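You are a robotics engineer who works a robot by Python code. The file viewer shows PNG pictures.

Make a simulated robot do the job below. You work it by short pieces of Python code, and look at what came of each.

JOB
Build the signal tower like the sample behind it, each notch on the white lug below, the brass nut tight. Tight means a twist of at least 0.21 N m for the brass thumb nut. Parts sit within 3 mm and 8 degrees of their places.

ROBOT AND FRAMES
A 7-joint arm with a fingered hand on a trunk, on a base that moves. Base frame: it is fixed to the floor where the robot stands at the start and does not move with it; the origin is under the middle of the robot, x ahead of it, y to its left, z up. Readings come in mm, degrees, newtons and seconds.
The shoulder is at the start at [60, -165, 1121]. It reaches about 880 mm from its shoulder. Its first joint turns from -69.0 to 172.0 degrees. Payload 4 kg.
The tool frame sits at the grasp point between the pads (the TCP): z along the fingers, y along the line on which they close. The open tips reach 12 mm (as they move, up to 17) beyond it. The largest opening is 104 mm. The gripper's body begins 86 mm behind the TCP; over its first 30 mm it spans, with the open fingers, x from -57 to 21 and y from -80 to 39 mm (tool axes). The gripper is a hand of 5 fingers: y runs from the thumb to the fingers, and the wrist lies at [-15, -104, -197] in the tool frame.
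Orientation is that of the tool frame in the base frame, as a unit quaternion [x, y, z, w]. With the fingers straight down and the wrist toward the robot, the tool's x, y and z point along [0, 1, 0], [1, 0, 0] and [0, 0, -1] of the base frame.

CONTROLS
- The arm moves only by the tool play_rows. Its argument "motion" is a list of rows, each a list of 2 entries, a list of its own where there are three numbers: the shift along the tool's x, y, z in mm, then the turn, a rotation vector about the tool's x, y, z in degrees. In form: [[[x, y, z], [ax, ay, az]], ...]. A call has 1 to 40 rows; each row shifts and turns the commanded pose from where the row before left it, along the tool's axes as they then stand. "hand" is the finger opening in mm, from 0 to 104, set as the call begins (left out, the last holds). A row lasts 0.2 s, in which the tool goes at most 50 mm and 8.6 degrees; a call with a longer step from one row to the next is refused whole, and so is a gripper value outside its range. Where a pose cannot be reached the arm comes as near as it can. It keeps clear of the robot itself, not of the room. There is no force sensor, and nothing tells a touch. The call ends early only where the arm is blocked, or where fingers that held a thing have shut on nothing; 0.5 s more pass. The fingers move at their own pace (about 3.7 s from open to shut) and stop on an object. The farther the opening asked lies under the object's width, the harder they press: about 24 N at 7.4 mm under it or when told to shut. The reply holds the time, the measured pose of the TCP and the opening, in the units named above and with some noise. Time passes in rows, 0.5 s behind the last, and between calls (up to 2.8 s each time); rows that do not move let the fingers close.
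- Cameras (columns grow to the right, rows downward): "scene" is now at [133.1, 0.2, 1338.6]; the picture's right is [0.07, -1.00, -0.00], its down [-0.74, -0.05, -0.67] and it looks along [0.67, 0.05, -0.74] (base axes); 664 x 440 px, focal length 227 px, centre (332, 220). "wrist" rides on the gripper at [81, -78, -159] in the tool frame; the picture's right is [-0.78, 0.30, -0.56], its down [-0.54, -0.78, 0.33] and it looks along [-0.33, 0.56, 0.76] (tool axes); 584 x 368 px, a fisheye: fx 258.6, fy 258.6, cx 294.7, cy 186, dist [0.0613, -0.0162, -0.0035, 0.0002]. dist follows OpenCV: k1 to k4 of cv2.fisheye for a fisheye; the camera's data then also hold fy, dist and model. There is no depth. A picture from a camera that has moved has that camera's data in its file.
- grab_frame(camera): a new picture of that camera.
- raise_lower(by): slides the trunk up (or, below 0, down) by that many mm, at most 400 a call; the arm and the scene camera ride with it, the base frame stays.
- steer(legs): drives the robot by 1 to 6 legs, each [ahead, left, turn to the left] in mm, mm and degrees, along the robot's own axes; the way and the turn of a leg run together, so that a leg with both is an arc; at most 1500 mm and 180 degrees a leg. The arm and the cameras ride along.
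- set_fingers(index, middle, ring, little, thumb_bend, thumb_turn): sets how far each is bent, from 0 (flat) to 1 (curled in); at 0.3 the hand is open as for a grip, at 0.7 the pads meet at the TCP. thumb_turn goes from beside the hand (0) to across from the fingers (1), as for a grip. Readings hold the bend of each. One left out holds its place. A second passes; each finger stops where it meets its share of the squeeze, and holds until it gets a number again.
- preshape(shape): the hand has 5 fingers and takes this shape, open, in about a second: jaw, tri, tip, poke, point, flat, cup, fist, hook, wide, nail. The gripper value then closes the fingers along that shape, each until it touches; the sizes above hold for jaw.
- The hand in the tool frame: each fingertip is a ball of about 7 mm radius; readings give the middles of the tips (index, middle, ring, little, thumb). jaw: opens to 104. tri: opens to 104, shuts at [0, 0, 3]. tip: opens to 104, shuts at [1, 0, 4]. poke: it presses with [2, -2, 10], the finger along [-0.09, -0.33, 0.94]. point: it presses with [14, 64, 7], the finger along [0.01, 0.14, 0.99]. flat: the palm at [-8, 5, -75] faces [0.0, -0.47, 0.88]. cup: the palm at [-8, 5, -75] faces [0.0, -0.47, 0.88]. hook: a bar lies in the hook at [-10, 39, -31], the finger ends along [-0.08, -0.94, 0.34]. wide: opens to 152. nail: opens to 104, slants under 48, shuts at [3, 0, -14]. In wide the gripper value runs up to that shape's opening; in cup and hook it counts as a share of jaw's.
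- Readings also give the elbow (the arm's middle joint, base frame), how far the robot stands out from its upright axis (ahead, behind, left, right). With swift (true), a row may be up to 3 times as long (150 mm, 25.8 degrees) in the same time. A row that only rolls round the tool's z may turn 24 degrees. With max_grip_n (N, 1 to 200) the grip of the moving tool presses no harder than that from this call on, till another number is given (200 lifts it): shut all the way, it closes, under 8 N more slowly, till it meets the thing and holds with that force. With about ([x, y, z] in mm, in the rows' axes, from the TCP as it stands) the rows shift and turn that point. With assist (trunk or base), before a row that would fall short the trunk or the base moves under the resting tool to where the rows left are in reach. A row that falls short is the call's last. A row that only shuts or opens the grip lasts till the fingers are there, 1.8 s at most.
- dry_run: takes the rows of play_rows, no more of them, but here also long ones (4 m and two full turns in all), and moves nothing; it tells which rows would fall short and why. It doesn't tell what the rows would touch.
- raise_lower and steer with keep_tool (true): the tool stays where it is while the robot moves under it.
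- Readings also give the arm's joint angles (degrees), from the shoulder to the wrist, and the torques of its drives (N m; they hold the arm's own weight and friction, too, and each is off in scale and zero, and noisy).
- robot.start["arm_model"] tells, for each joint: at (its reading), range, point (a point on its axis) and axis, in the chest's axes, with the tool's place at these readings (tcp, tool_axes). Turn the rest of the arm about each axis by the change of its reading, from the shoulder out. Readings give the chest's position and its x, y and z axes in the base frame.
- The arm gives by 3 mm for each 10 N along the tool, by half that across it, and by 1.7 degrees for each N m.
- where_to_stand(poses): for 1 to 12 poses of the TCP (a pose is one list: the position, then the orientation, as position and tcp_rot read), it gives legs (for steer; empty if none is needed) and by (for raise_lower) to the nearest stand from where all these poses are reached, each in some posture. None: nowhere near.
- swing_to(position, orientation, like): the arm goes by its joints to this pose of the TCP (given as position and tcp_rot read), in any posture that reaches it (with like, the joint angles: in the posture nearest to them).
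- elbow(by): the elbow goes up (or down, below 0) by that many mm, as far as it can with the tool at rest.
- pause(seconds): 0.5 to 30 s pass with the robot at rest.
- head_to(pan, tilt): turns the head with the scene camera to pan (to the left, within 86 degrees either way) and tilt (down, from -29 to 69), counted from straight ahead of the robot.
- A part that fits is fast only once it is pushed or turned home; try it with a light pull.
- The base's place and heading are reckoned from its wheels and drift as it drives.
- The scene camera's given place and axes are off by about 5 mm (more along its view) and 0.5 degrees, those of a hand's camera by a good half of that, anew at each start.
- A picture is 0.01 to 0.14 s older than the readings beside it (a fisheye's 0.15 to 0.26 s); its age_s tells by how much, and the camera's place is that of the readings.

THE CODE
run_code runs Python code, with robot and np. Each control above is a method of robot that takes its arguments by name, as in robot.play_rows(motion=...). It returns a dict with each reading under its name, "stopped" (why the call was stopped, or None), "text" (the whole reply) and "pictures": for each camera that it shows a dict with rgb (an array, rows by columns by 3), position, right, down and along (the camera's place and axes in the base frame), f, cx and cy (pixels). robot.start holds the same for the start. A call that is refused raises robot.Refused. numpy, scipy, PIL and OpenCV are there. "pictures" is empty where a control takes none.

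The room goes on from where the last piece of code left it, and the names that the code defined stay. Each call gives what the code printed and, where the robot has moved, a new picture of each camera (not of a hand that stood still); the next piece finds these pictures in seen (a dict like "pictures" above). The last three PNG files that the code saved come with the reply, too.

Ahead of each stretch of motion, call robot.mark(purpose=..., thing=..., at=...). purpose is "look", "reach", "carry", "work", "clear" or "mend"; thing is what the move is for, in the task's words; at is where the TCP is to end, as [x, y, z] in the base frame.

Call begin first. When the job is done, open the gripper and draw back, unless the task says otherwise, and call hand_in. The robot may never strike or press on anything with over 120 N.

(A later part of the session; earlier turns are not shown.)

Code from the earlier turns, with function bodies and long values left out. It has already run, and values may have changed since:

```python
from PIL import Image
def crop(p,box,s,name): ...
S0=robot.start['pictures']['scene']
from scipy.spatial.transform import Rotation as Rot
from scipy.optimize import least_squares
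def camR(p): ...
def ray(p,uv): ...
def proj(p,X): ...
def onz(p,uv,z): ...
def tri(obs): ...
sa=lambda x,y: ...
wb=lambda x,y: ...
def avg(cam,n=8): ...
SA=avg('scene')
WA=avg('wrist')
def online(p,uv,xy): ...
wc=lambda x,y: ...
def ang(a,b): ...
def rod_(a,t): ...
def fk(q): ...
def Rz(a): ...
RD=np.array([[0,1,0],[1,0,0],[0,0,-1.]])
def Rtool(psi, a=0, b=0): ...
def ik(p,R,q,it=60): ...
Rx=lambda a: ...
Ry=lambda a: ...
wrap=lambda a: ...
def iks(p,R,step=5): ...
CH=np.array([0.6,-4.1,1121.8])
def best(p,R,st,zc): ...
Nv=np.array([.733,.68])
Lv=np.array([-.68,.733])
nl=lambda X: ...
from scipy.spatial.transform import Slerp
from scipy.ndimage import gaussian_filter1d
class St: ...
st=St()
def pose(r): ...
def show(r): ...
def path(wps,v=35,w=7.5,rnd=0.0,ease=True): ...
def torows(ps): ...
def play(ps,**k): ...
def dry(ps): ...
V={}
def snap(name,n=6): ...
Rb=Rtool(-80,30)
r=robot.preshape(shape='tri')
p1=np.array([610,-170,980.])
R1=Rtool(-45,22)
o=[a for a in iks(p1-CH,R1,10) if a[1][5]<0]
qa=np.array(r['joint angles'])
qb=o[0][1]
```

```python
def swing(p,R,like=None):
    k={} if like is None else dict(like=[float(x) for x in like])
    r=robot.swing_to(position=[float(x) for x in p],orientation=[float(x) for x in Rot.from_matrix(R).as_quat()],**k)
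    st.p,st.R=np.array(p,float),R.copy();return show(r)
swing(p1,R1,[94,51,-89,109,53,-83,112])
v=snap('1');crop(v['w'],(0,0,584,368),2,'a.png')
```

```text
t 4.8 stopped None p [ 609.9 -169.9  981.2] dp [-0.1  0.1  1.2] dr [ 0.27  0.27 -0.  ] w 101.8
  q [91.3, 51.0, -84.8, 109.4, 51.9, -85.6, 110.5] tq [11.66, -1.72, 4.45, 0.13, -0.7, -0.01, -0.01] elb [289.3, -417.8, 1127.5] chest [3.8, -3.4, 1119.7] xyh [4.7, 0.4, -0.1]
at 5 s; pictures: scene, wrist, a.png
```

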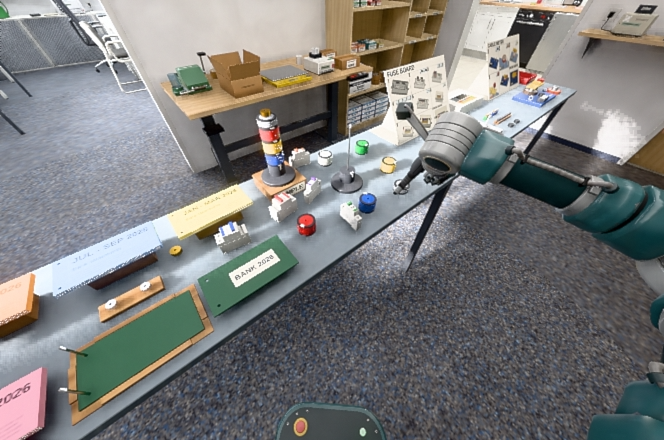

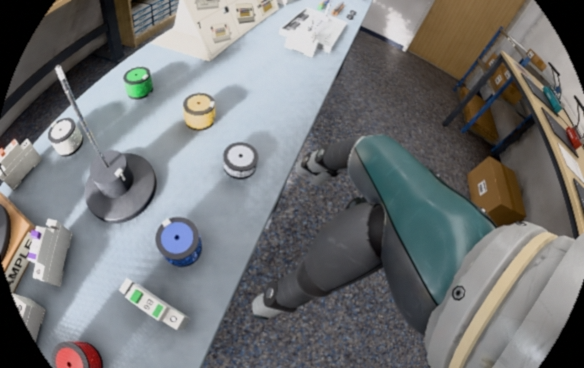

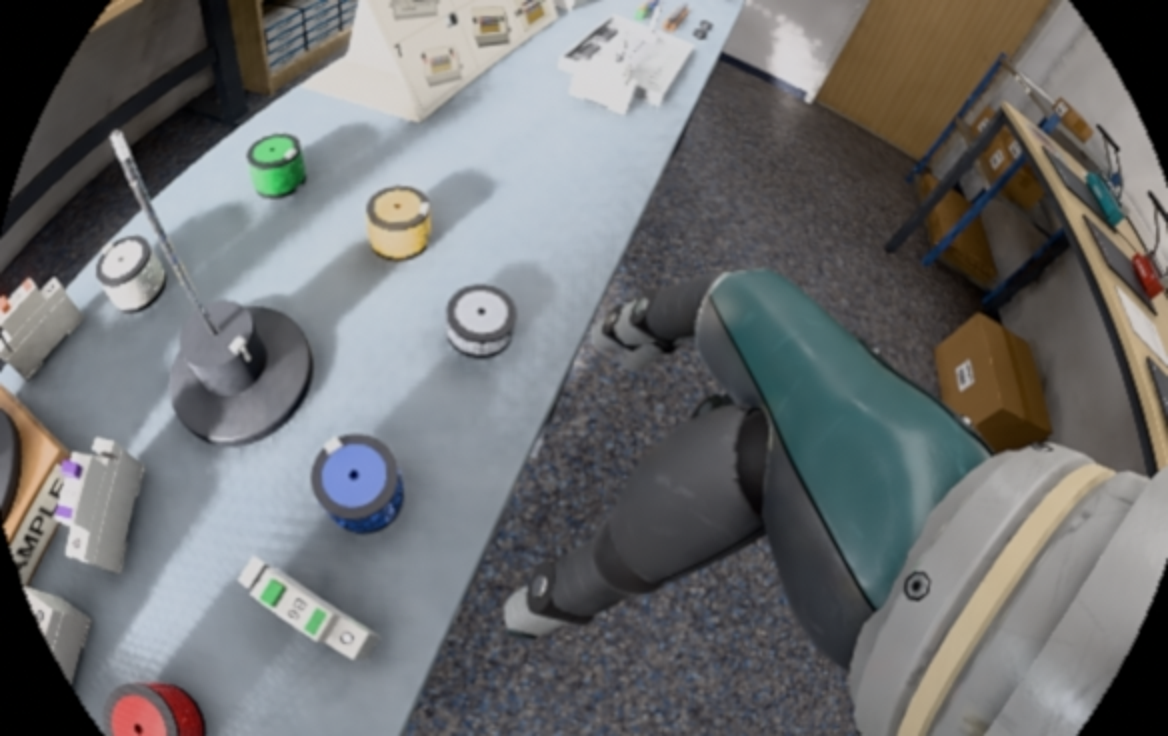

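```python
def mosaic(items,name,half=20,s=10,cols=4):
    # items: (pic, (u,v)); returns origins; pixel centre convention u=x0+(X+.5)/s-.5
    tiles=[];org=[]
    for p,uv in items:
        x0,y0=int(round(uv[0]))-half,int(round(uv[1]))-half
        tiles.append(Image.fromarray(p['rgb']).crop((x0,y0,x0+2*half,y0+2*half)).resize((2*half*s,2*half*s),Image.BICUBIC));org.append((x0,y0))
    T=2*half*s;rows=(len(tiles)+cols-1)//cols;im=Image.new('RGB',(T*min(cols,len(tiles)),T*rows))
    for i,t in enumerate(tiles): im.paste(t,((i%cols)*T,(i//cols)*T))
    im.save(name);return org
w=V['1']['w']
print(mosaic([(w,(178,242)),(w,(240,160)),(w,(199,111)),(w,(112,175)),(w,(68,88)),(w,(138,83))],'a.png',28,8,3))
for k in '01':
    p,R=pose(V[k]['r']);w=V[k]['w'];print(R.T@(w['position']-p),Rot.from_matrix(R.T@camR(w)).as_rotvec(degrees=True))
```

```text
[(150, 214), (212, 132), (171, 83), (84, 147), (40, 60), (110, 55)]
[  81.12  -80.12 -157.87] [-38.65  38.5  143.67]
[  79.96  -78.17 -157.72] [-38.81  38.63 143.5 ]
at 5 s; pictures: a.png
```

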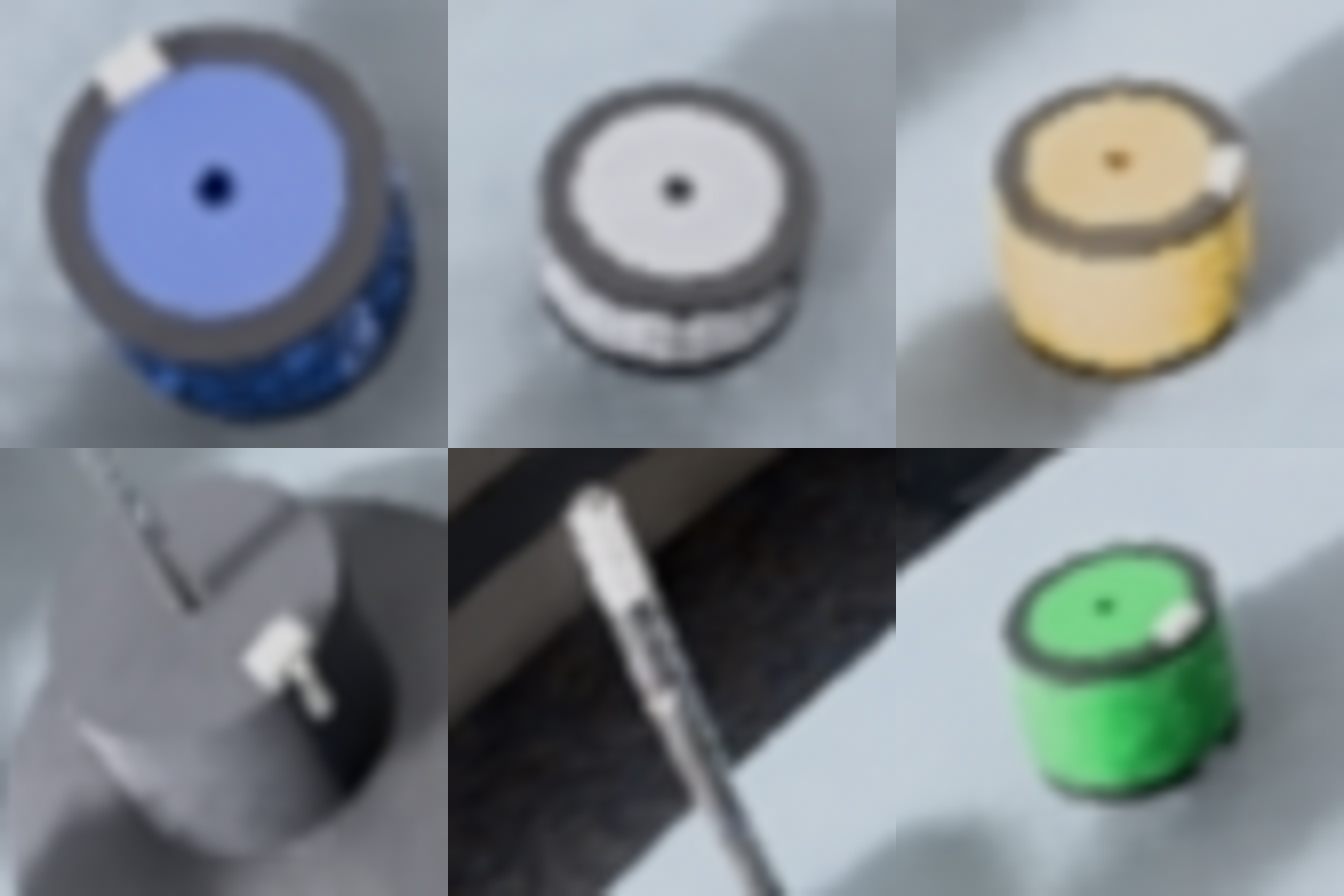

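```python
from scipy.ndimage import map_coordinates
def lin(p):
    if 'lin' not in p: p['lin']=p['rgb'].astype(float)
    return p['lin']
def samp(p,uv):
    im=lin(p);return np.stack([map_coordinates(im[...,c],[uv[...,1],uv[...,0]],order=1,mode='nearest') for c in range(3)],-1)
def circ(c,r,th,R=np.eye(3)):
    th=np.radians(th);return np.array(c)+(np.stack([np.cos(th),np.sin(th),0*th],-1)*np.array(r)[...,None])@R.T
def edges(p,c,r,R=np.eye(3),th=None,rng=2.5,sign=0,minc=8):
    th=np.arange(0,360,7.5) if th is None else np.array(th,float)
    a=proj(p,circ(c,r,th,R));t=proj(p,circ(c,r,th+1,R))-a;n=np.stack([t[:,1],-t[:,0]],1);n/=np.linalg.norm(n,axis=1)[:,None]
    n*=np.sign(((proj(p,circ(c,r+.5,th,R))-a)*n).sum(1))[:,None]
    s=np.arange(-rng-1.5,rng+1.51,.1);pr=samp(p,a[:,None]+n[:,None]*s[None,:,None])
    g=gaussian_filter1d(pr,6,axis=1,order=1)*10;m=np.linalg.norm(g,axis=2)
    if sign: m=m*(np.sign(g.sum(2))==sign)
    m[:,np.abs(s)>rng]=0;i=m.argmax(1);ok=(m.max(1)>minc)&(np.abs(s[i])<rng-.15)
    H,W=p['rgb'].shape[:2];ok&=(a[:,0]>3)&(a[:,0]<W-4)&(a[:,1]>3)&(a[:,1]<H-4)
    return (a+n*s[i][:,None])[ok]
def rays(p,uv): return np.array([ray(p,x)[1] for x in uv])
def cres(p,uv,c,r,R=np.eye(3),D=None):
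    # pixel distance of edge points from the projected circle
    D=rays(p,uv) if D is None else D;o=np.array(p['position']);n=R[:,2]
    X=o+D*(((np.array(c)-o)@n)/(D@n))[:,None];L=(X-c)@R;th=np.degrees(np.arctan2(L[:,1],L[:,0]))
    a=proj(p,circ(c,r,th,R));t=proj(p,circ(c,r,th+.5,R))-proj(p,circ(c,r,th-.5,R));nn=np.stack([t[:,1],-t[:,0]],1);nn/=np.linalg.norm(nn,axis=1)[:,None]
    return ((uv-a)*nn).sum(1)
def fitz(p,c,r,rng=2.5,**k):
    c=np.array(c,float)
    for it in range(3):
        e=edges(p,c,r,rng=rng if it==0 else min(rng,1.5),**k);D=rays(p,e)
        s=least_squares(lambda x:cres(p,e,np.r_[x[:2],c[2]],x[2],D=D),np.r_[c[:2],r],loss='soft_l1',f_scale=.2)
        c[:2]=s.x[:2];r=s.x[2]
    return c,r,np.std(s.fun),e
w=V['1']['w'];U={}
init={'1':dict(blue=(176.3,237),cap=(240.1,155.1),yel=(198.1,102.5),green=(135.6,74.3),white=(61.5,128.5)),
      '0':dict(blue=(119,68.1),cap=(196.7,79.3),yel=(214.5,40.5))}
for k in init:
    w=V[k]['w']
    for n,uv in init[k].items():
        c,r_,sd,e=fitz(w,onz(w,uv,822 if n=='cap' else 839),21,rng=1.5)
        U[k,n]=proj(w,c);print(k,n,c,round(r_,2),round(sd,2),len(e),U[k,n])
for n in('blue','cap','yel'): print(n,tri([(V[k]['w'],U[k,n]) for k in '01']))
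```

```text
1 blue [693.05 -81.6  839.  ] 21.06 0.17 48 [176.46 236.93]
1 cap [ 797.52 -210.97  822.  ] 21.31 0.12 48 [240.31 155.22]
1 yel [ 919.95 -174.49  839.  ] 21.3 0.23 46 [198.49 102.58]
1 green [1047.92  -72.41  839.  ] 21.1 0.27 33 [136.22  74.39]
1 white [950.72  81.7  839.  ] 21.34 0.16 48 [ 60.58 129.05]
0 blue [692.77 -76.87 839.  ] 20.95 0.23 48 [119.05  68.41]
0 cap [ 795.9  -204.54  822.  ] 21.07 0.09 48 [196.77  79.66]
0 yel [ 916.83 -169.26  839.  ] 21.28 0.39 48 [214.63  41.26]
blue (array([689.02, -81.52, 846.1 ]), [1.3, 1.3])
cap (array([ 789.32, -207.27,  831.28]), [1.6, 1.6])
yel (array([ 908.56, -172.19,  847.36]), [1.4, 1.4])
at 5 s; pictures: none, as the robot has not moved
```

```python
ps=path([((662,-85,905),Rb)],v=30,w=7);dry(ps)
r=play(ps,hand=82);print(r['fingertips'])
v=snap('2');crop(v['w'],(0,0,584,368),2,'a.png')
```

```text
every row is in reach
fingertips at the last pose, as now bent (base frame): [[680.0, -141.0, 906.0], [667.0, -144.0, 897.0], [612.0, -87.0, 940.0], [599.0, -88.0, 941.0], [653.0, -26.0, 903.0]]
t 6.5 stopped None p [660.3 -85.2 903.5] dp [-1.7 -0.2 -1.5] dr [-0.09  0.08  0.08] w 81.6
  q [82.0, 23.4, -88.0, 88.5, 38.5, -104.3, 149.9] tq [13.76, -1.1, 4.02, 1.51, -0.82, -0.4, -0.04] elb [376.9, -282.8, 1077.0] chest [3.2, -2.2, 1122.9] xyh [4.7, 0.4, -0.1]
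[[8.1, 47.9, 3.8], [-9.6, 48.2, 3.9], [-24.7, -6.9, -54.9], [-36.4, -7.9, -62.3], [0.0, -48.6, 2.7]]
at 6 s; pictures: scene, wrist, a.png
```

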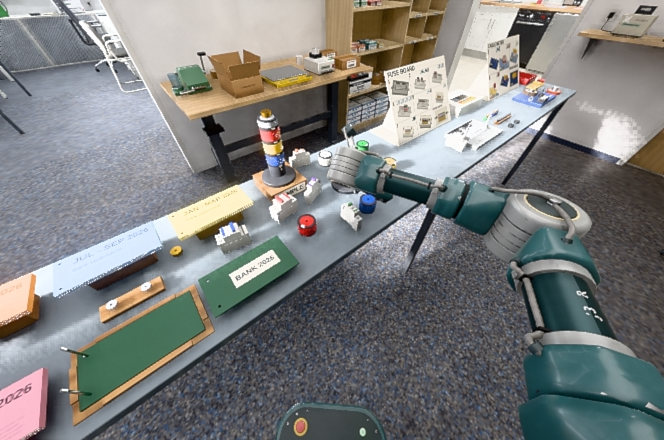

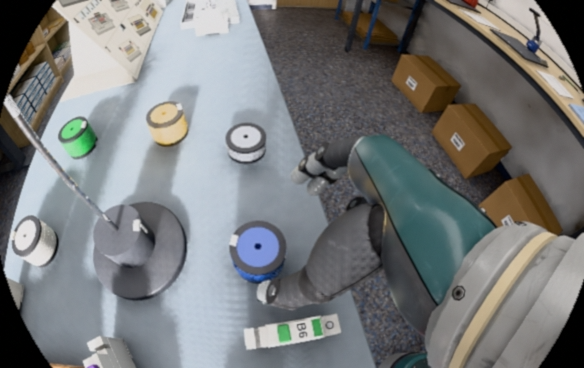

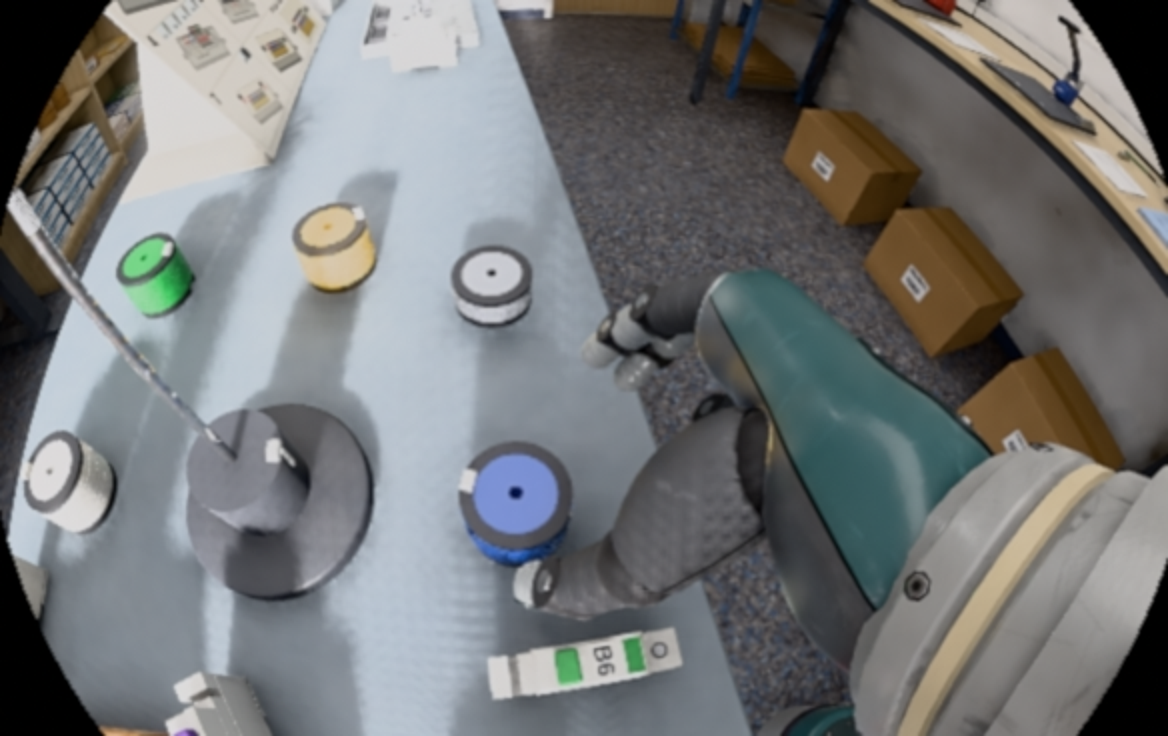

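```python
for k in '012':
    p,R=pose(V[k]['r']);w=V[k]['w'];print(R.T@(w['position']-p),Rot.from_matrix(R.T@camR(w)).as_rotvec(degrees=True),'cmd',V[k]['cR'].T@(w['position']-V[k]['cp']),Rot.from_matrix(V[k]['cR'].T@camR(w)).as_rotvec(degrees=True))
    print(w['position'],V[k]['r']['pictures'].get('wrist',{}).get('position'))
init['2']=dict(blue=(257.5,246),cap=(245.5,136),yel=(163.3,113),green=(71.3,128),white=(24.3,235.5))
init['1']['red']=(68.5,364)
E={}
for k in init:
    w=V[k]['w']
    for n,uv in init[k].items():
        c,r_,sd,e=fitz(w,onz(w,uv,822 if n=='cap' else 839),21,rng=1.5)
        E[k,n]=e;U[k,n]=proj(w,c);print(k,n,c,round(r_,2),round(sd,2),len(e),U[k,n])
def corr(p,m):
    q=dict(p);R=camR(p);q['position']=np.array(p['position'])+R@m[:3];R=R@Rot.from_rotvec(m[3:6],degrees=True).as_matrix()
    q['right'],q['down'],q['along']=R.T
    if len(m)>6:
        q['f']=p['f']*(1+m[6]/100)
        if 'fy' in p:q['fy']=p['fy']*(1+m[6]/100)
    return q
names=['blue','cap','yel','green','white']
def res(x):
    m=x[:6];out=[m[:3]/3,m[3:]/.3,x[18:].reshape(-1,6).ravel()/np.tile([.3]*3+[.08]*3,3)]
    for j,k in enumerate('012'):
        w=corr(V[k]['w'],m+x[18+6*j:24+6*j])
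        for i,n in enumerate(names):
            if (k,n) in U: out.append((proj(w,[x[6+2*i],x[7+2*i],x[17] if n=='cap' else x[16]])-U[k,n])/.15)
    return np.concatenate(out)
x0=np.r_[np.zeros(6),693,-80,797,-208,918,-172,1047,-72,950,82,839,822,np.zeros(18)]
s=least_squares(res,x0);print(s.x[:18],s.cost);print(np.sqrt(np.diag(np.linalg.inv(s.jac.T@s.jac)))[:18]);print(s.x[18:]);print(s.fun[24:]*.15)
```

```text
[  81.12  -80.12 -157.87] [-38.65  38.5  143.67] cmd [  80.9  -79.9 -158.1] [-38.53  38.42 143.72]
[ 402.3 -319.9 1246.2] [ 402.3 -319.9 1246.2]
[  79.96  -78.17 -157.72] [-38.81  38.63 143.5 ] cmd [  80.61  -77.15 -159.3 ] [-38.76  38.15 143.69]
[ 566.1 -104.8 1157.9] None
[  81.74  -78.43 -157.65] [-38.47  38.39 143.67] cmd [  79.61  -78.76 -157.03] [-38.54  38.42 143.52]
[ 638.9   -9.1 1080.8] None
1 blue [693.05 -81.6  839.  ] 21.06 0.17 48 [176.46 236.93]
1 cap [ 797.52 -210.97  822.  ] 21.31 0.12 48 [240.31 155.22]
1 yel [ 919.95 -174.49  839.  ] 21.3 0.23 46 [198.49 102.58]
1 green [1047.92  -72.41  839.  ] 21.1 0.27 33 [136.22  74.39]
1 white [950.72  81.7  839.  ] 21.34 0.16 48 [ 60.58 129.05]
1 red [583.56 107.19 839.  ] 20.92 0.1 24 [ 68.62 364.1 ]
0 blue [692.77 -76.87 839.  ] 20.95 0.23 48 [119.05  68.41]
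0 cap [ 795.9  -204.54  822.  ] 21.07 0.09 48 [196.77  79.66]
0 yel [ 916.83 -169.26  839.  ] 21.28 0.39 48 [214.63  41.26]
2 blue [692.68 -82.46 839.  ] 20.94 0.24 48 [257.37 245.97]
2 cap [ 795.29 -214.01  822.  ] 21.27 0.15 48 [245.32 136.04]
2 yel [ 918.67 -179.44  839.  ] 21.5 0.22 48 [163.64 112.8 ]
2 green [1048.69  -78.97  839.  ] 21.3 0.14 36 [ 71.83 128.28]
2 white [952.89  77.01 839.  ] 21.3 0.17 48 [ 24.57 234.39]
[   0.36   -2.02    2.42   -0.44    0.23   -0.23  690.86  -83.87  791.22 -211.03  911.54 -176.29 1035.98  -77.14  943.45   74.37  840.78  825.4 ] 25.204345468724764
[1.3  1.71 2.75 0.11 0.14 0.24 1.3  1.39 1.14 1.   1.61 1.04 2.55 1.62 2.44 2.25 3.33 3.31]
[ 0.08 -0.01 -0.09  0.02  0.03  0.07 -0.17  0.08  0.15 -0.15  0.03  0.25  0.09 -0.08 -0.04  0.1  -0.04 -0.33]
[-0.14 -0.07  0.07  0.08  0.11 -0.02 -0.1   0.   -0.15  0.15  0.05  0.1   0.09 -0.03  0.12 -0.18  0.07 -0.13 -0.   -0.15 -0.06  0.05 -0.04  0.07  0.02  0.17]
at 6 s; pictures: none, as the robot has not moved
```

```python
for k in '012':
    r=V[k]['r'];p,R=pose(r);w=V[k]['w'];C=np.array(r['chest axes']).T
    t,Rf,_,_=fk(r['joint angles']);t=C@t+r['chest position'];Rf=C@Rf
    print(camR(w).T@(p-w['position']),'fk-read',t-p,Rot.from_matrix(Rf@R.T).as_rotvec(degrees=True),'cam in fk',Rf.T@(w['position']-t),Rot.from_matrix(Rf.T@camR(w)).as_rotvec(degrees=True),r['chest axes'])
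    s_=V[k]['s'];print('   scene',s_['position'],s_['along'],C.T@(s_['position']-r['chest position']),Rot.from_matrix(C.T@camR(s_)).as_rotvec(degrees=True))
for k in '012':
    s_=V[k]['s'];print([ (n,)+fitz(s_,c,21,rng=1.2)[:3] for n,c in [('blue',(692,-77,839)),('red',(583,109,839))]])
```

```text
[ -1.31  33.55 191.83] fk-read [-2.52  5.16  2.6 ] [-0.26 -0.03  0.  ] cam in fk [  75.27  -77.51 -155.68] [-38.33  38.54 143.8 ] [[1.0, 0.0, -0.0013], [0.0, 1.0, 0.0038], [0.0013, -0.0038, 1.0]]
   scene [ 133.1    0.2 1338.6] [ 0.67  0.05 -0.74] [132.22   5.12 216.96] [-105.38   98.71  -38.29]
[ -3.23  34.74 190.16] fk-read [ 0.09  3.74 -0.66] [-0.3  -0.06  0.07] cam in fk [  77.43  -74.8  -159.87] [-38.61  38.39 143.76] [[1.0, 0.0, -0.0026], [0.0, 1.0, 0.0028], [0.0026, -0.0028, 1.0]]
   scene [ 134.9    1.6 1337.6] [ 0.67  0.05 -0.74] [130.53   5.61 218.23] [-105.38   98.71  -38.29]
[ -0.72  35.04 190.93] fk-read [-0.42  3.27  1.36] [-0.19 -0.15  0.07] cam in fk [  81.45  -74.49 -156.58] [-38.64  38.13 143.79] [[1.0, 0.0001, -0.0034], [-0.0001, 1.0, 0.0014], [0.0034, -0.0014, 1.0]]
   scene [ 135.9    3.5 1339.8] [ 0.67  0.05 -0.74] [131.96   5.99 217.34] [-105.38   98.71  -38.3 ]
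[('blue', array([693.78, -77.94, 839.  ]), np.float64(24.48228937819721), np.float64(0.4708144087501925)), ('red', array([582.67, 110.64, 839.  ]), np.float64(21.14456851962229), np.float64(0.3129498533540779))]
[('blue', array([688.79, -76.4 , 839.  ]), np.float64(20.545309720592325), np.float64(0.3063061450994334)), ('red', array([582.  , 111.06, 839.  ]), np.float64(21.16992019591836), np.float64(0.13162148689437053))]
[('blue', array([691.03, -76.99, 839.  ]), np.float64(21.425580312769508), np.float64(0.2706853743206739)), ('red', array([582.49, 110.58, 839.  ]), np.float64(21.04323463456253), np.float64(0.2594628477554613))]
at 6 s; pictures: none, as the robot has not moved
```

```python
from PIL import ImageDraw
def over(p,curves,box,s,name):
    im=Image.fromarray(p['rgb']).crop(box);im=im.resize((im.width*s,im.height*s),Image.BICUBIC);d=ImageDraw.Draw(im)
    cols=['red','lime','cyan','magenta','yellow','orange']
    for i,c in enumerate(curves):
        c=np.atleast_2d(c);uv=proj(p,c) if c.shape[1]==3 else c
        for u,v in uv:
            x,y=(u-box[0]+.5)*s-.5,(v-box[1]+.5)*s-.5;d.ellipse((x-1,y-1,x+1,y+1),fill=cols[i%6])
    if name: im.save(name)
    return im
def ball(p,c,r):
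    d=np.array(c)-p['position'];d/=np.linalg.norm(d);a=np.cross(d,[0,0,1]);a/=np.linalg.norm(a);return circ(c,r,np.arange(0,360,10),np.stack([a,np.cross(d,a),d],1))
CT=np.array([80.7,-78.7,-158.0]);CR=Rot.from_rotvec([-38.62,38.45,143.63],degrees=True).as_matrix()
def toolof(w):
    R=camR(w)@CR.T;return w['position']-R@CT,R
w=V['2']['w'];p,R=toolof(w)
over(w,[ball(w,p+R@np.array(t),7) for t in V['2']['r']['fingertips']],(220,130,400,330),6,'a.png')
w=V['1']['w'];p,R=toolof(w)
over(w,[ball(w,p+R@np.array(t),7) for t in V['1']['r']['fingertips']],(220,130,400,330),6,'b.png')
print(tri([(V['1']['w'],(136,296)),(V['2']['w'],(284,332.5))]),tri([(V['1']['w'],(173,318.5)),(V['2']['w'],(329.5,324.7))]))
```

```text
(array([631.57, -20.72, 871.25]), [0.3, 0.3]) (array([598.72, -46.53, 845.19]), [0.0, 0.0])
at 6 s; pictures: a.png, b.png
```

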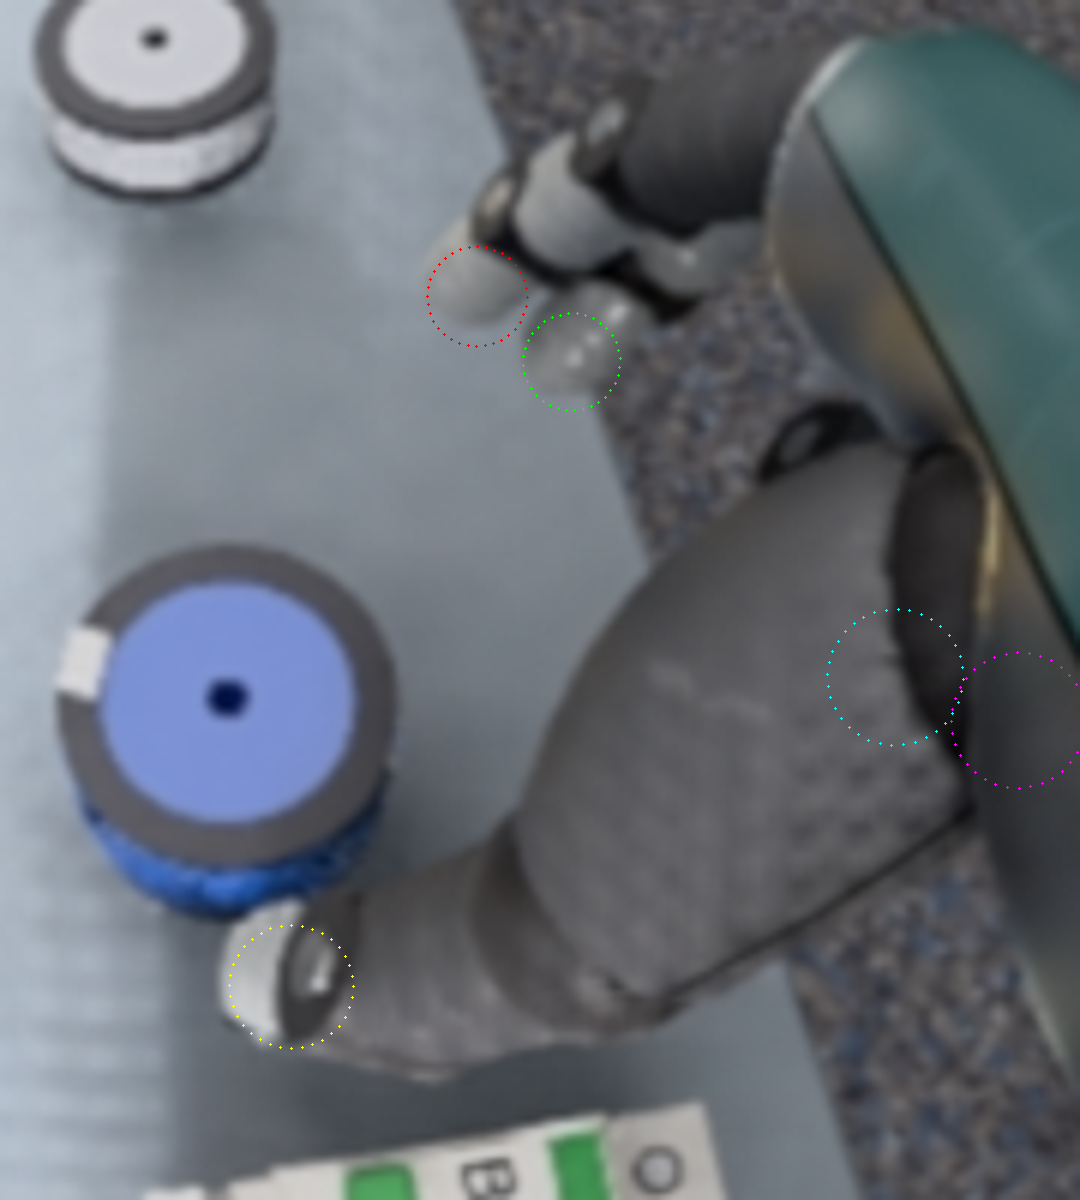

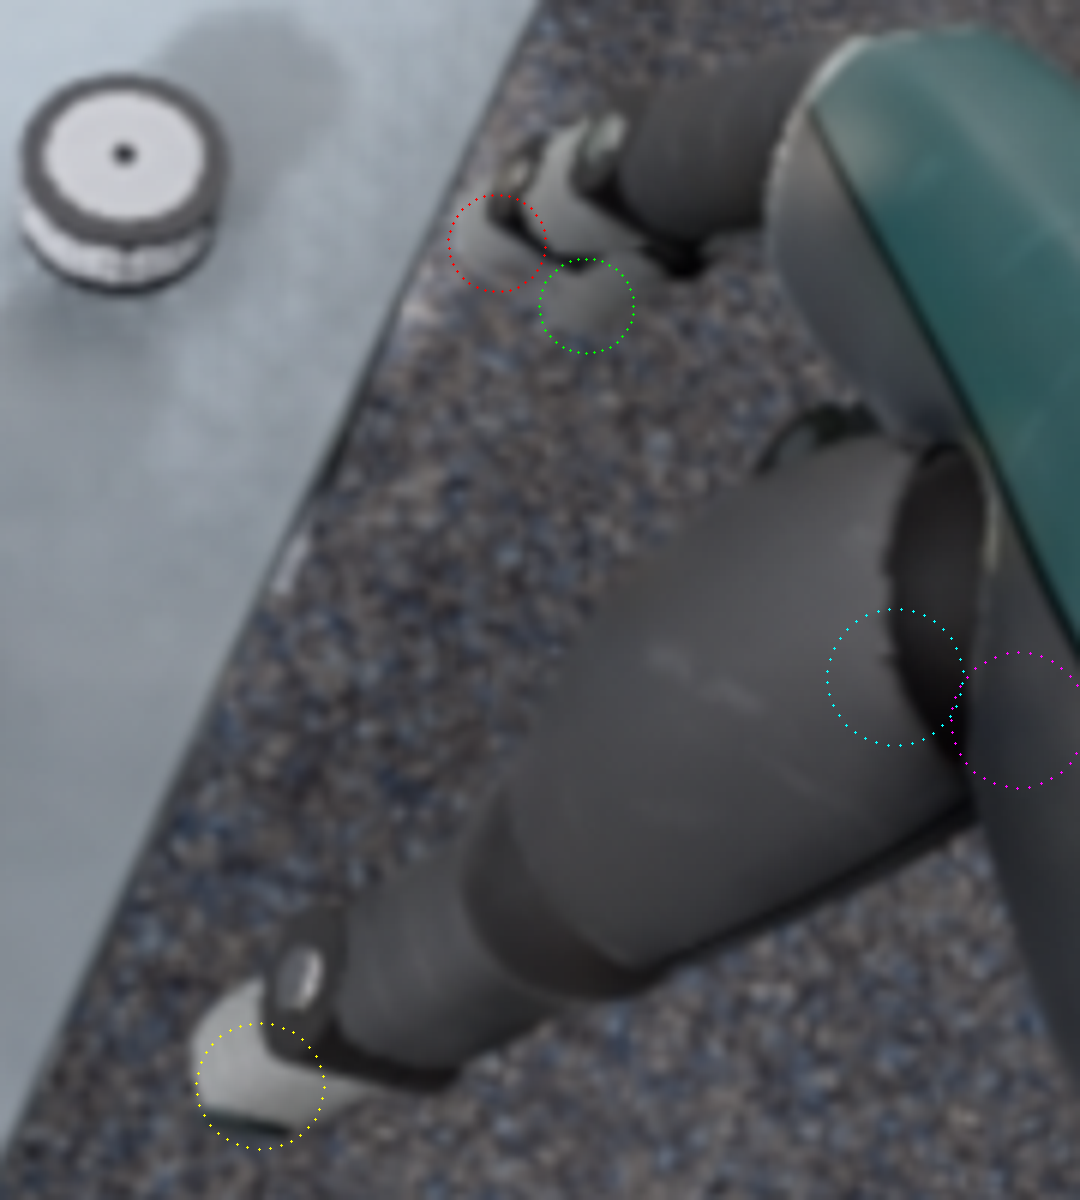

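```python
w=V['2']['w'];p,R=toolof(w)
def ontool(w,uv,x=0):
    p,R=toolof(w);o,d=ray(w,uv);o=R.T@(o-p);d=R.T@d;s=(x-o[0])/d[0];return o+s*d,s
pg=np.array([691,-81,831.])
b0=np.array([631.6,-20.7]);bd=np.array([.787,.617]);bn=np.array([.617,-.787])
for X,Y,rp in [(290,970,70),(420,975,100),(530,930,115),(640,800,150),(760,680,190)]:
    t,s=ontool(w,(220+X/6,130+Y/6),0);rr=rp/6*s/258.6;Wp=pg+Rb@t
    dn=(Wp[:2]-b0)@bn;print(t,round(rr,1),Wp,'along',round((Wp[:2]-b0)@bd),'clear',round(np.hypot(max(abs(dn)-9,0),max(Wp[2]-868,0))-rr,1))
for uv in [(246,329),(247,348),(338,314),(341,333)]: print(onz(w,uv,845))
# module height: bottom ring
for k,c in [('1',(693.05,-81.6)),('0',(692.77,-76.87))]:
    w=V[k]['w'];over(w,[circ(c+(839,),28,np.arange(0,360,10)),circ(c+(799,),28,np.arange(0,360,10))],tuple(int(a) for a in np.r_[U[k,'blue']-32,U[k,'blue']+38]),10,'ab'[int(k)]+'.png')
```

```text
[  0.   -46.87   3.71] 8.3 [684.69 -34.52 827.79] along 33 clear 26.3
[  0.   -47.35 -23.84] 10.3 [671.04 -36.43 851.65] along 21 clear 17.4
[  0.   -42.99 -40.03] 10.9 [663.82 -42.14 865.67] along 12 clear 16.8
[  0.   -30.94 -50.99] 13.8 [660.52 -54.95 875.16] along 2 clear 22.8
[  0.   -21.08 -63.37] 16.8 [656.14 -65.75 885.88] along -8 clear 28.5
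[660.59  -9.05 845.  ]
[651.64   4.74 845.  ]
[595.73 -58.63 845.  ]
[586.1  -44.18 845.  ]
at 6 s; pictures: b.png, a.png
```

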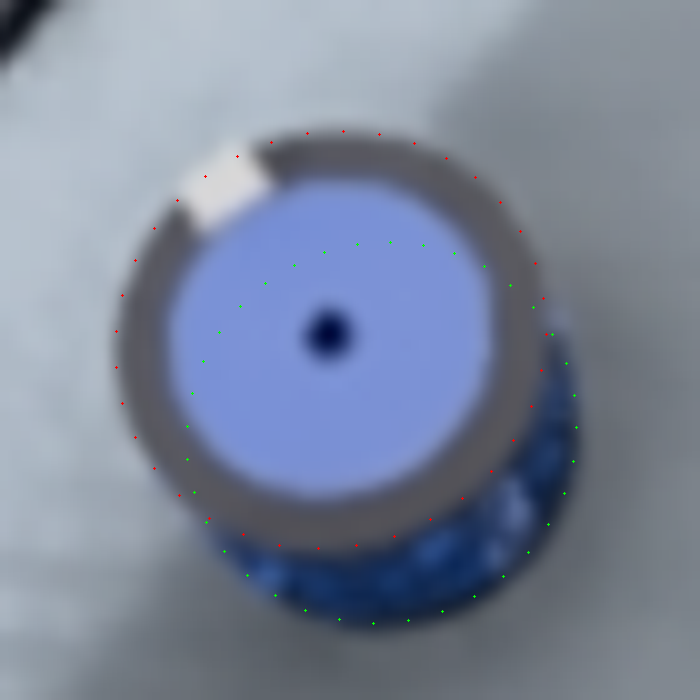

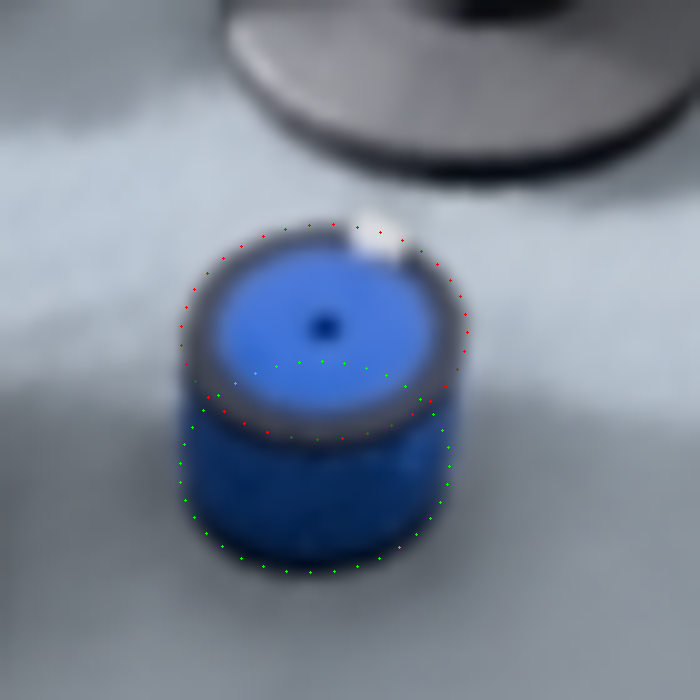

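```python
ps=path([((686,-82,852),Rb),((690.8,-81.3,827),Rb)],v=22,rnd=.4);dry(ps)
r=play(ps)
v=snap('3');w=v['w']
c,r_,sd,e=fitz(w,(692,-82,839),21);E['3','blue']=e;U['3','blue']=proj(w,c);print(c,r_,sd,len(e),toolof(w)[0])
over(w,[e],(170,100,400,330),5,'a.png');
```

```text
every row is in reach
fingertips at the last pose, as now bent (base frame): [[709.0, -127.0, 828.0], [693.0, -130.0, 819.0], [641.0, -83.0, 862.0], [628.0, -84.0, 863.0], [684.0, -33.0, 824.0]]
t 7.9 stopped None p [690.4 -82.8 832.5] dp [-0.4 -1.5  5.5] dr [-0.23  0.32  0.04] w 81.6
  q [76.9, 18.9, -91.2, 76.4, 34.6, -95.2, 149.6] tq [9.38, -2.47, 2.17, 1.7, 1.0, 0.71, 0.03] elb [379.1, -256.6, 1046.6] chest [2.2, -0.5, 1120.9] xyh [4.7, 0.4, -0.1]
[692.84 -85.76 839.  ] 22.81947294550515 0.5663787497292319 11 [688.99 -85.06 833.02]
at 8 s; pictures: scene, wrist, a.png
```

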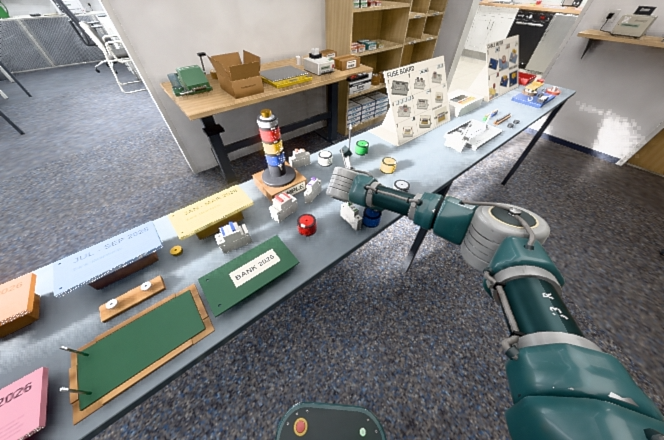

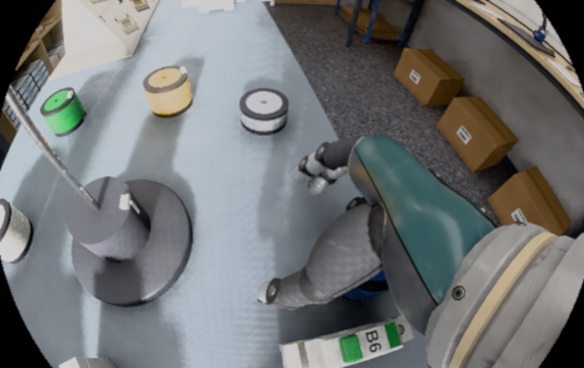

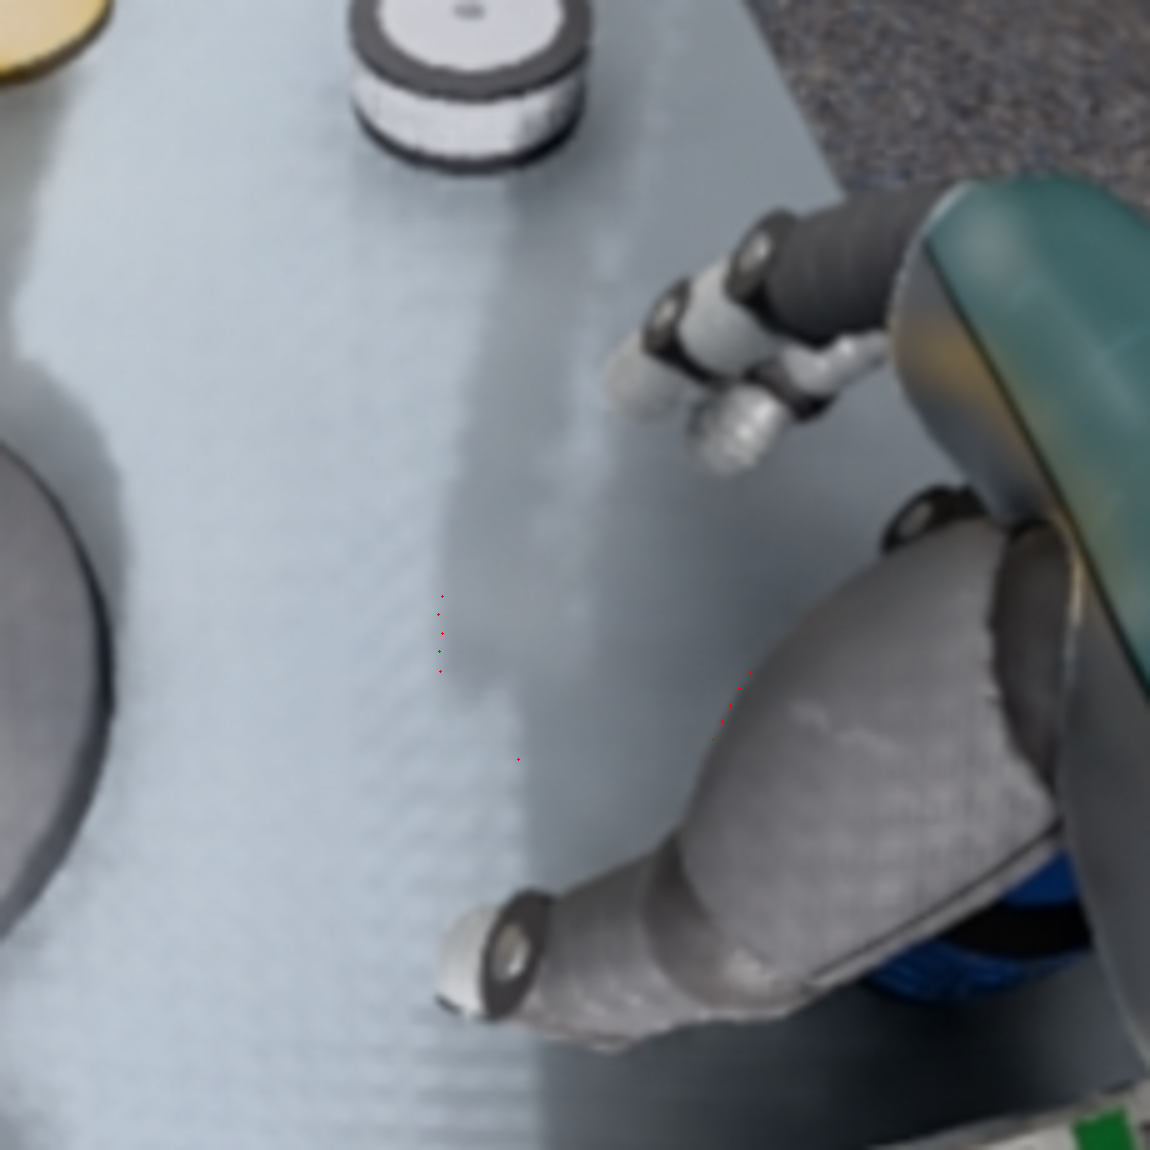

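```python
a=over(V['2']['s'],[],(325,175,405,245),8,None);b=over(V['3']['s'],[],(325,175,405,245),8,None)
im=Image.new('RGB',(1280,560));im.paste(a,(0,0));im.paste(b,(640,0));im.save('a.png')
w=dict(V['3']['w']);w['rgb']=(255*(w['rgb']/255)**.6).astype(np.uint8)
over(w,[],(260,230,440,368),6,'b.png')
print(V['3']['r']['text'])
print(onz(w,(351,347),871),onz(w,(401,330),845))
```

```text
time: 7.9
position: [690.4, -82.8, 832.5]
tcp_rot: [0.963, 0.085, 0.255, -0.021]
width: 81.6
shape: tri
bend: [0.38, 0.39, 0.95, 0.96, 0.39, 0.99]
fingertips: [[8.1, 47.9, 3.8], [-9.6, 48.2, 3.9], [-25.2, -7.2, -55.6], [-36.4, -7.9, -62.3], [0.0, -48.6, 2.7]]
joint angles: [76.9, 18.9, -91.2, 76.4, 34.6, -95.2, 149.6]
joint torques: [9.38, -2.47, 2.17, 1.7, 1.0, 0.71, 0.03]
elbow: [379.1, -256.6, 1046.6]
joints allow a turn about the tool's z of: [90.0, -360.0]
trunk travel left (down, up): [-616.0, 294.0]
robot x, y, heading: [4.7, 0.4, -0.1]
stands out: [719.0, 240.0, 240.0, 325.0]
chest position: [2.2, -0.5, 1120.9]
chest axes: [[1.0, -0.0005, -0.0013], [0.0005, 1.0, 0.0017], [0.0013, -0.0017, 1.0]]
head pan, tilt: [3.7, 47.6]
[627.28 -24.98 871.  ] [592.14 -51.13 845.  ]
at 8 s; pictures: a.png, b.png
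```

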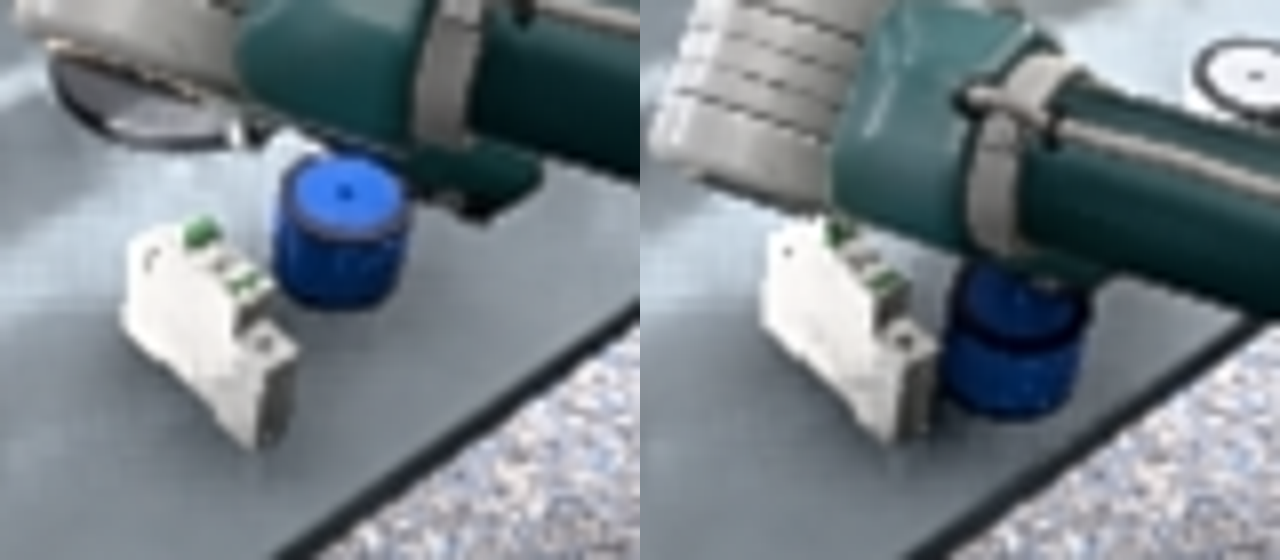

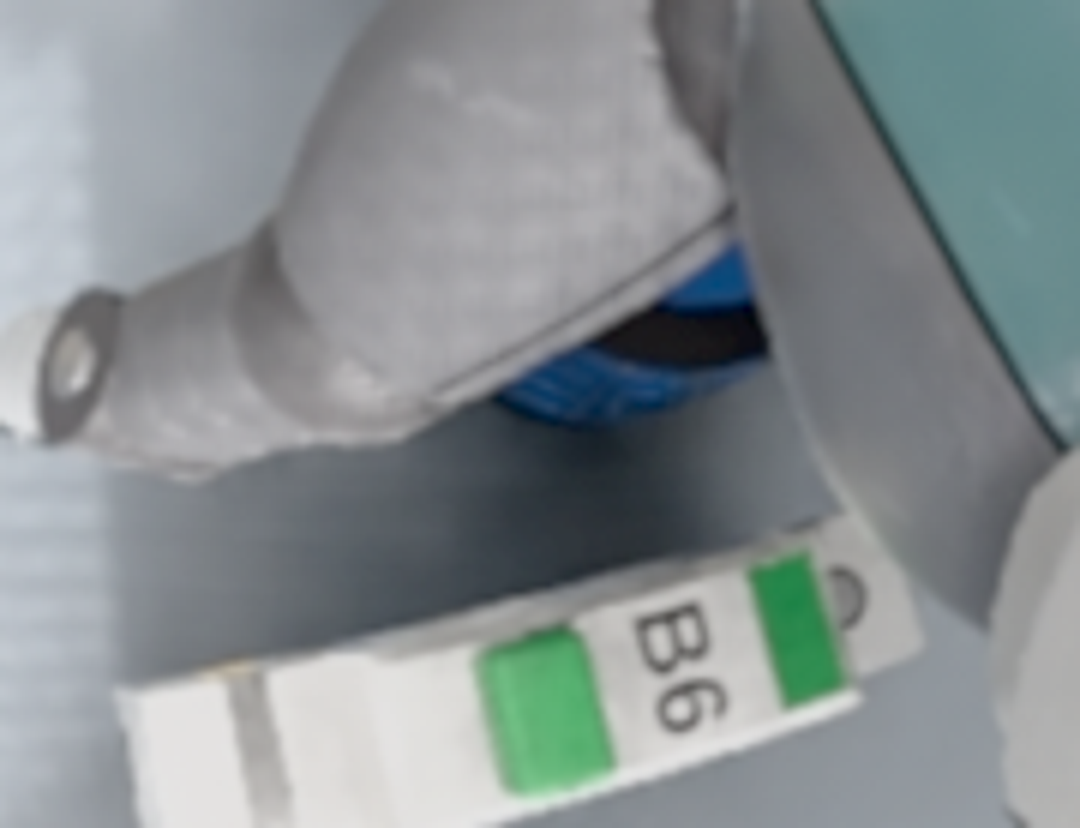

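```python
print(onz(V['3']['s'],(325+(1022-640)/8-.5,175+293/8-.5),839),onz(V['2']['s'],(325+344/8-.5,175+191/8-.5),839))
robot.mark(purpose='mend',thing='blue module',at=[650,-90,905])
ps=path([((690,-82,860),Rb),((650,-90,905),Rtool(-70,30))],v=25,rnd=.3);dry(ps)
r=play(ps)
v=snap('4');crop(v['w'],(0,0,584,368),2,'a.png')
```

```text
[632.34 -88.45 839.  ] [691.81 -75.41 839.  ]
every row is in reach
fingertips at the last pose, as now bent (base frame): [[676.0, -132.0, 906.0], [661.0, -137.0, 897.0], [601.0, -100.0, 941.0], [589.0, -104.0, 941.0], [635.0, -43.0, 902.0]]
t 9.4 stopped None p [649.6 -89.5 903.2] dp [-0.4  0.5 -1.8] dr [ 0.05 -0.12 -0.08] w 81.6
  q [82.5, 29.4, -88.9, 96.6, 37.7, -98.6, 144.8] tq [12.99, -0.51, 3.95, 1.46, -0.84, -0.18, -0.1] elb [363.0, -314.4, 1078.9] chest [3.5, -2.2, 1120.4] xyh [4.7, 0.4, -0.1]
at 9 s; pictures: scene, wrist, a.png
```

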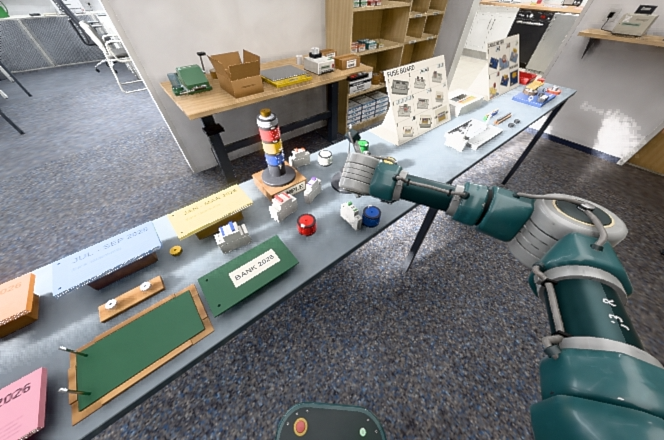

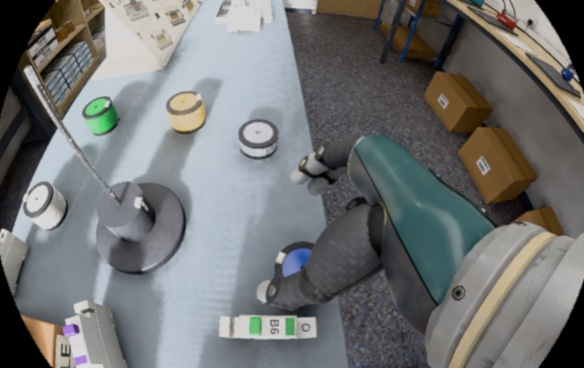

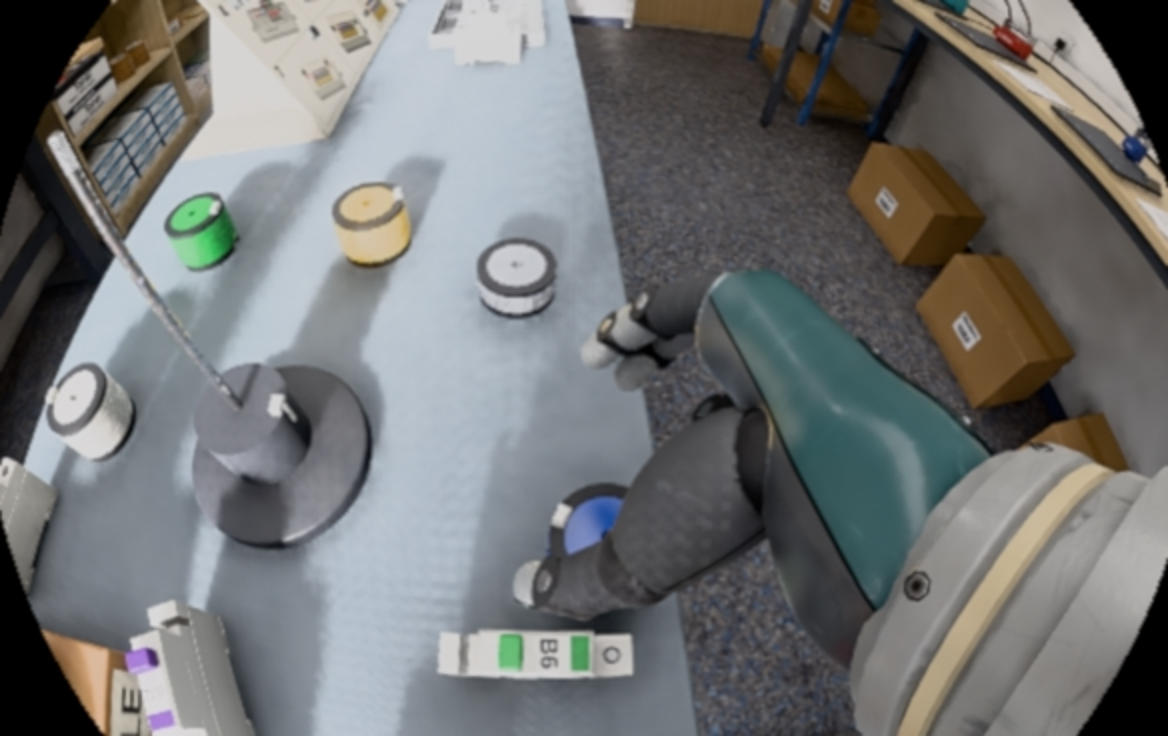

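```python
w=V['4']['w'];s_=V['4']['s']
print(fitz(s_,(632,-90,839),21,rng=1.2)[:3])
c,r_,sd,e=fitz(w,(633,-96,839),21,rng=3,th=np.arange(-70,60,5));print(c,r_,sd,len(e))
D=rays(w,e);s=least_squares(lambda x:cres(w,e,np.r_[x,839],21,D=D),c[:2],loss='soft_l1',f_scale=.2);cb=np.r_[s.x,839];print(cb)
print(ang(cb,onz(w,(280.3,257.3),843)))
BK=np.array([onz(w,uv,845) for uv in [(220,316.5),(220,336.5),(315,317),(316,337)]]);print(BK,onz(w,(255,325.5),871),onz(w,(305.5,327),845))
bd=BK[0]-BK[2];bd=bd[:2]/np.linalg.norm(bd[:2]);bn=np.array([bd[1],-bd[0]]);print(bd,(cb[:2]-BK[0,:2])@bn,(cb[:2]-BK[:,:2].mean(0))@bd)
over(w,[e,circ(cb,28,np.arange(0,360,10))],(200,200,380,360),6,'a.png')
for k in '234':
    print(k,[(n,fitz(V[k]['w'],c,21.2,rng=2.5)[0]) for n,c in [('cap',(794,-214,822)),('yel',(918,-179,839))]])
```

```text
(array([631.72, -89.18, 839.  ]), np.float64(24.26361806252945), np.float64(0.32910108916350345))
[637.26 -92.82 839.  ] 15.357918875319266 0.40953643208967644 20
[631.01 -92.52 839.  ]
(np.float64(12.873869548661585), np.float64(23.549897660953032))
[[659.4   -9.51 845.  ]
 [647.78   3.58 845.  ]
 [595.06 -61.54 845.  ]
 [583.97 -47.69 845.  ]] [629.39 -23.11 871.  ] [596.54 -49.39 845.  ]
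[0.78 0.63] 46.68732537455698 -32.724076952791854
2 [('cap', array([ 795.3 , -214.03,  822.  ])), ('yel', array([ 918.69, -179.44,  839.  ]))]
3 [('cap', array([ 794.03, -216.21,  822.  ])), ('yel', array([ 916.18, -178.37,  839.  ]))]
4 [('cap', array([ 795.42, -213.28,  822.  ])), ('yel', array([ 919.62, -179.68,  839.  ]))]
at 9 s; pictures: a.png
```

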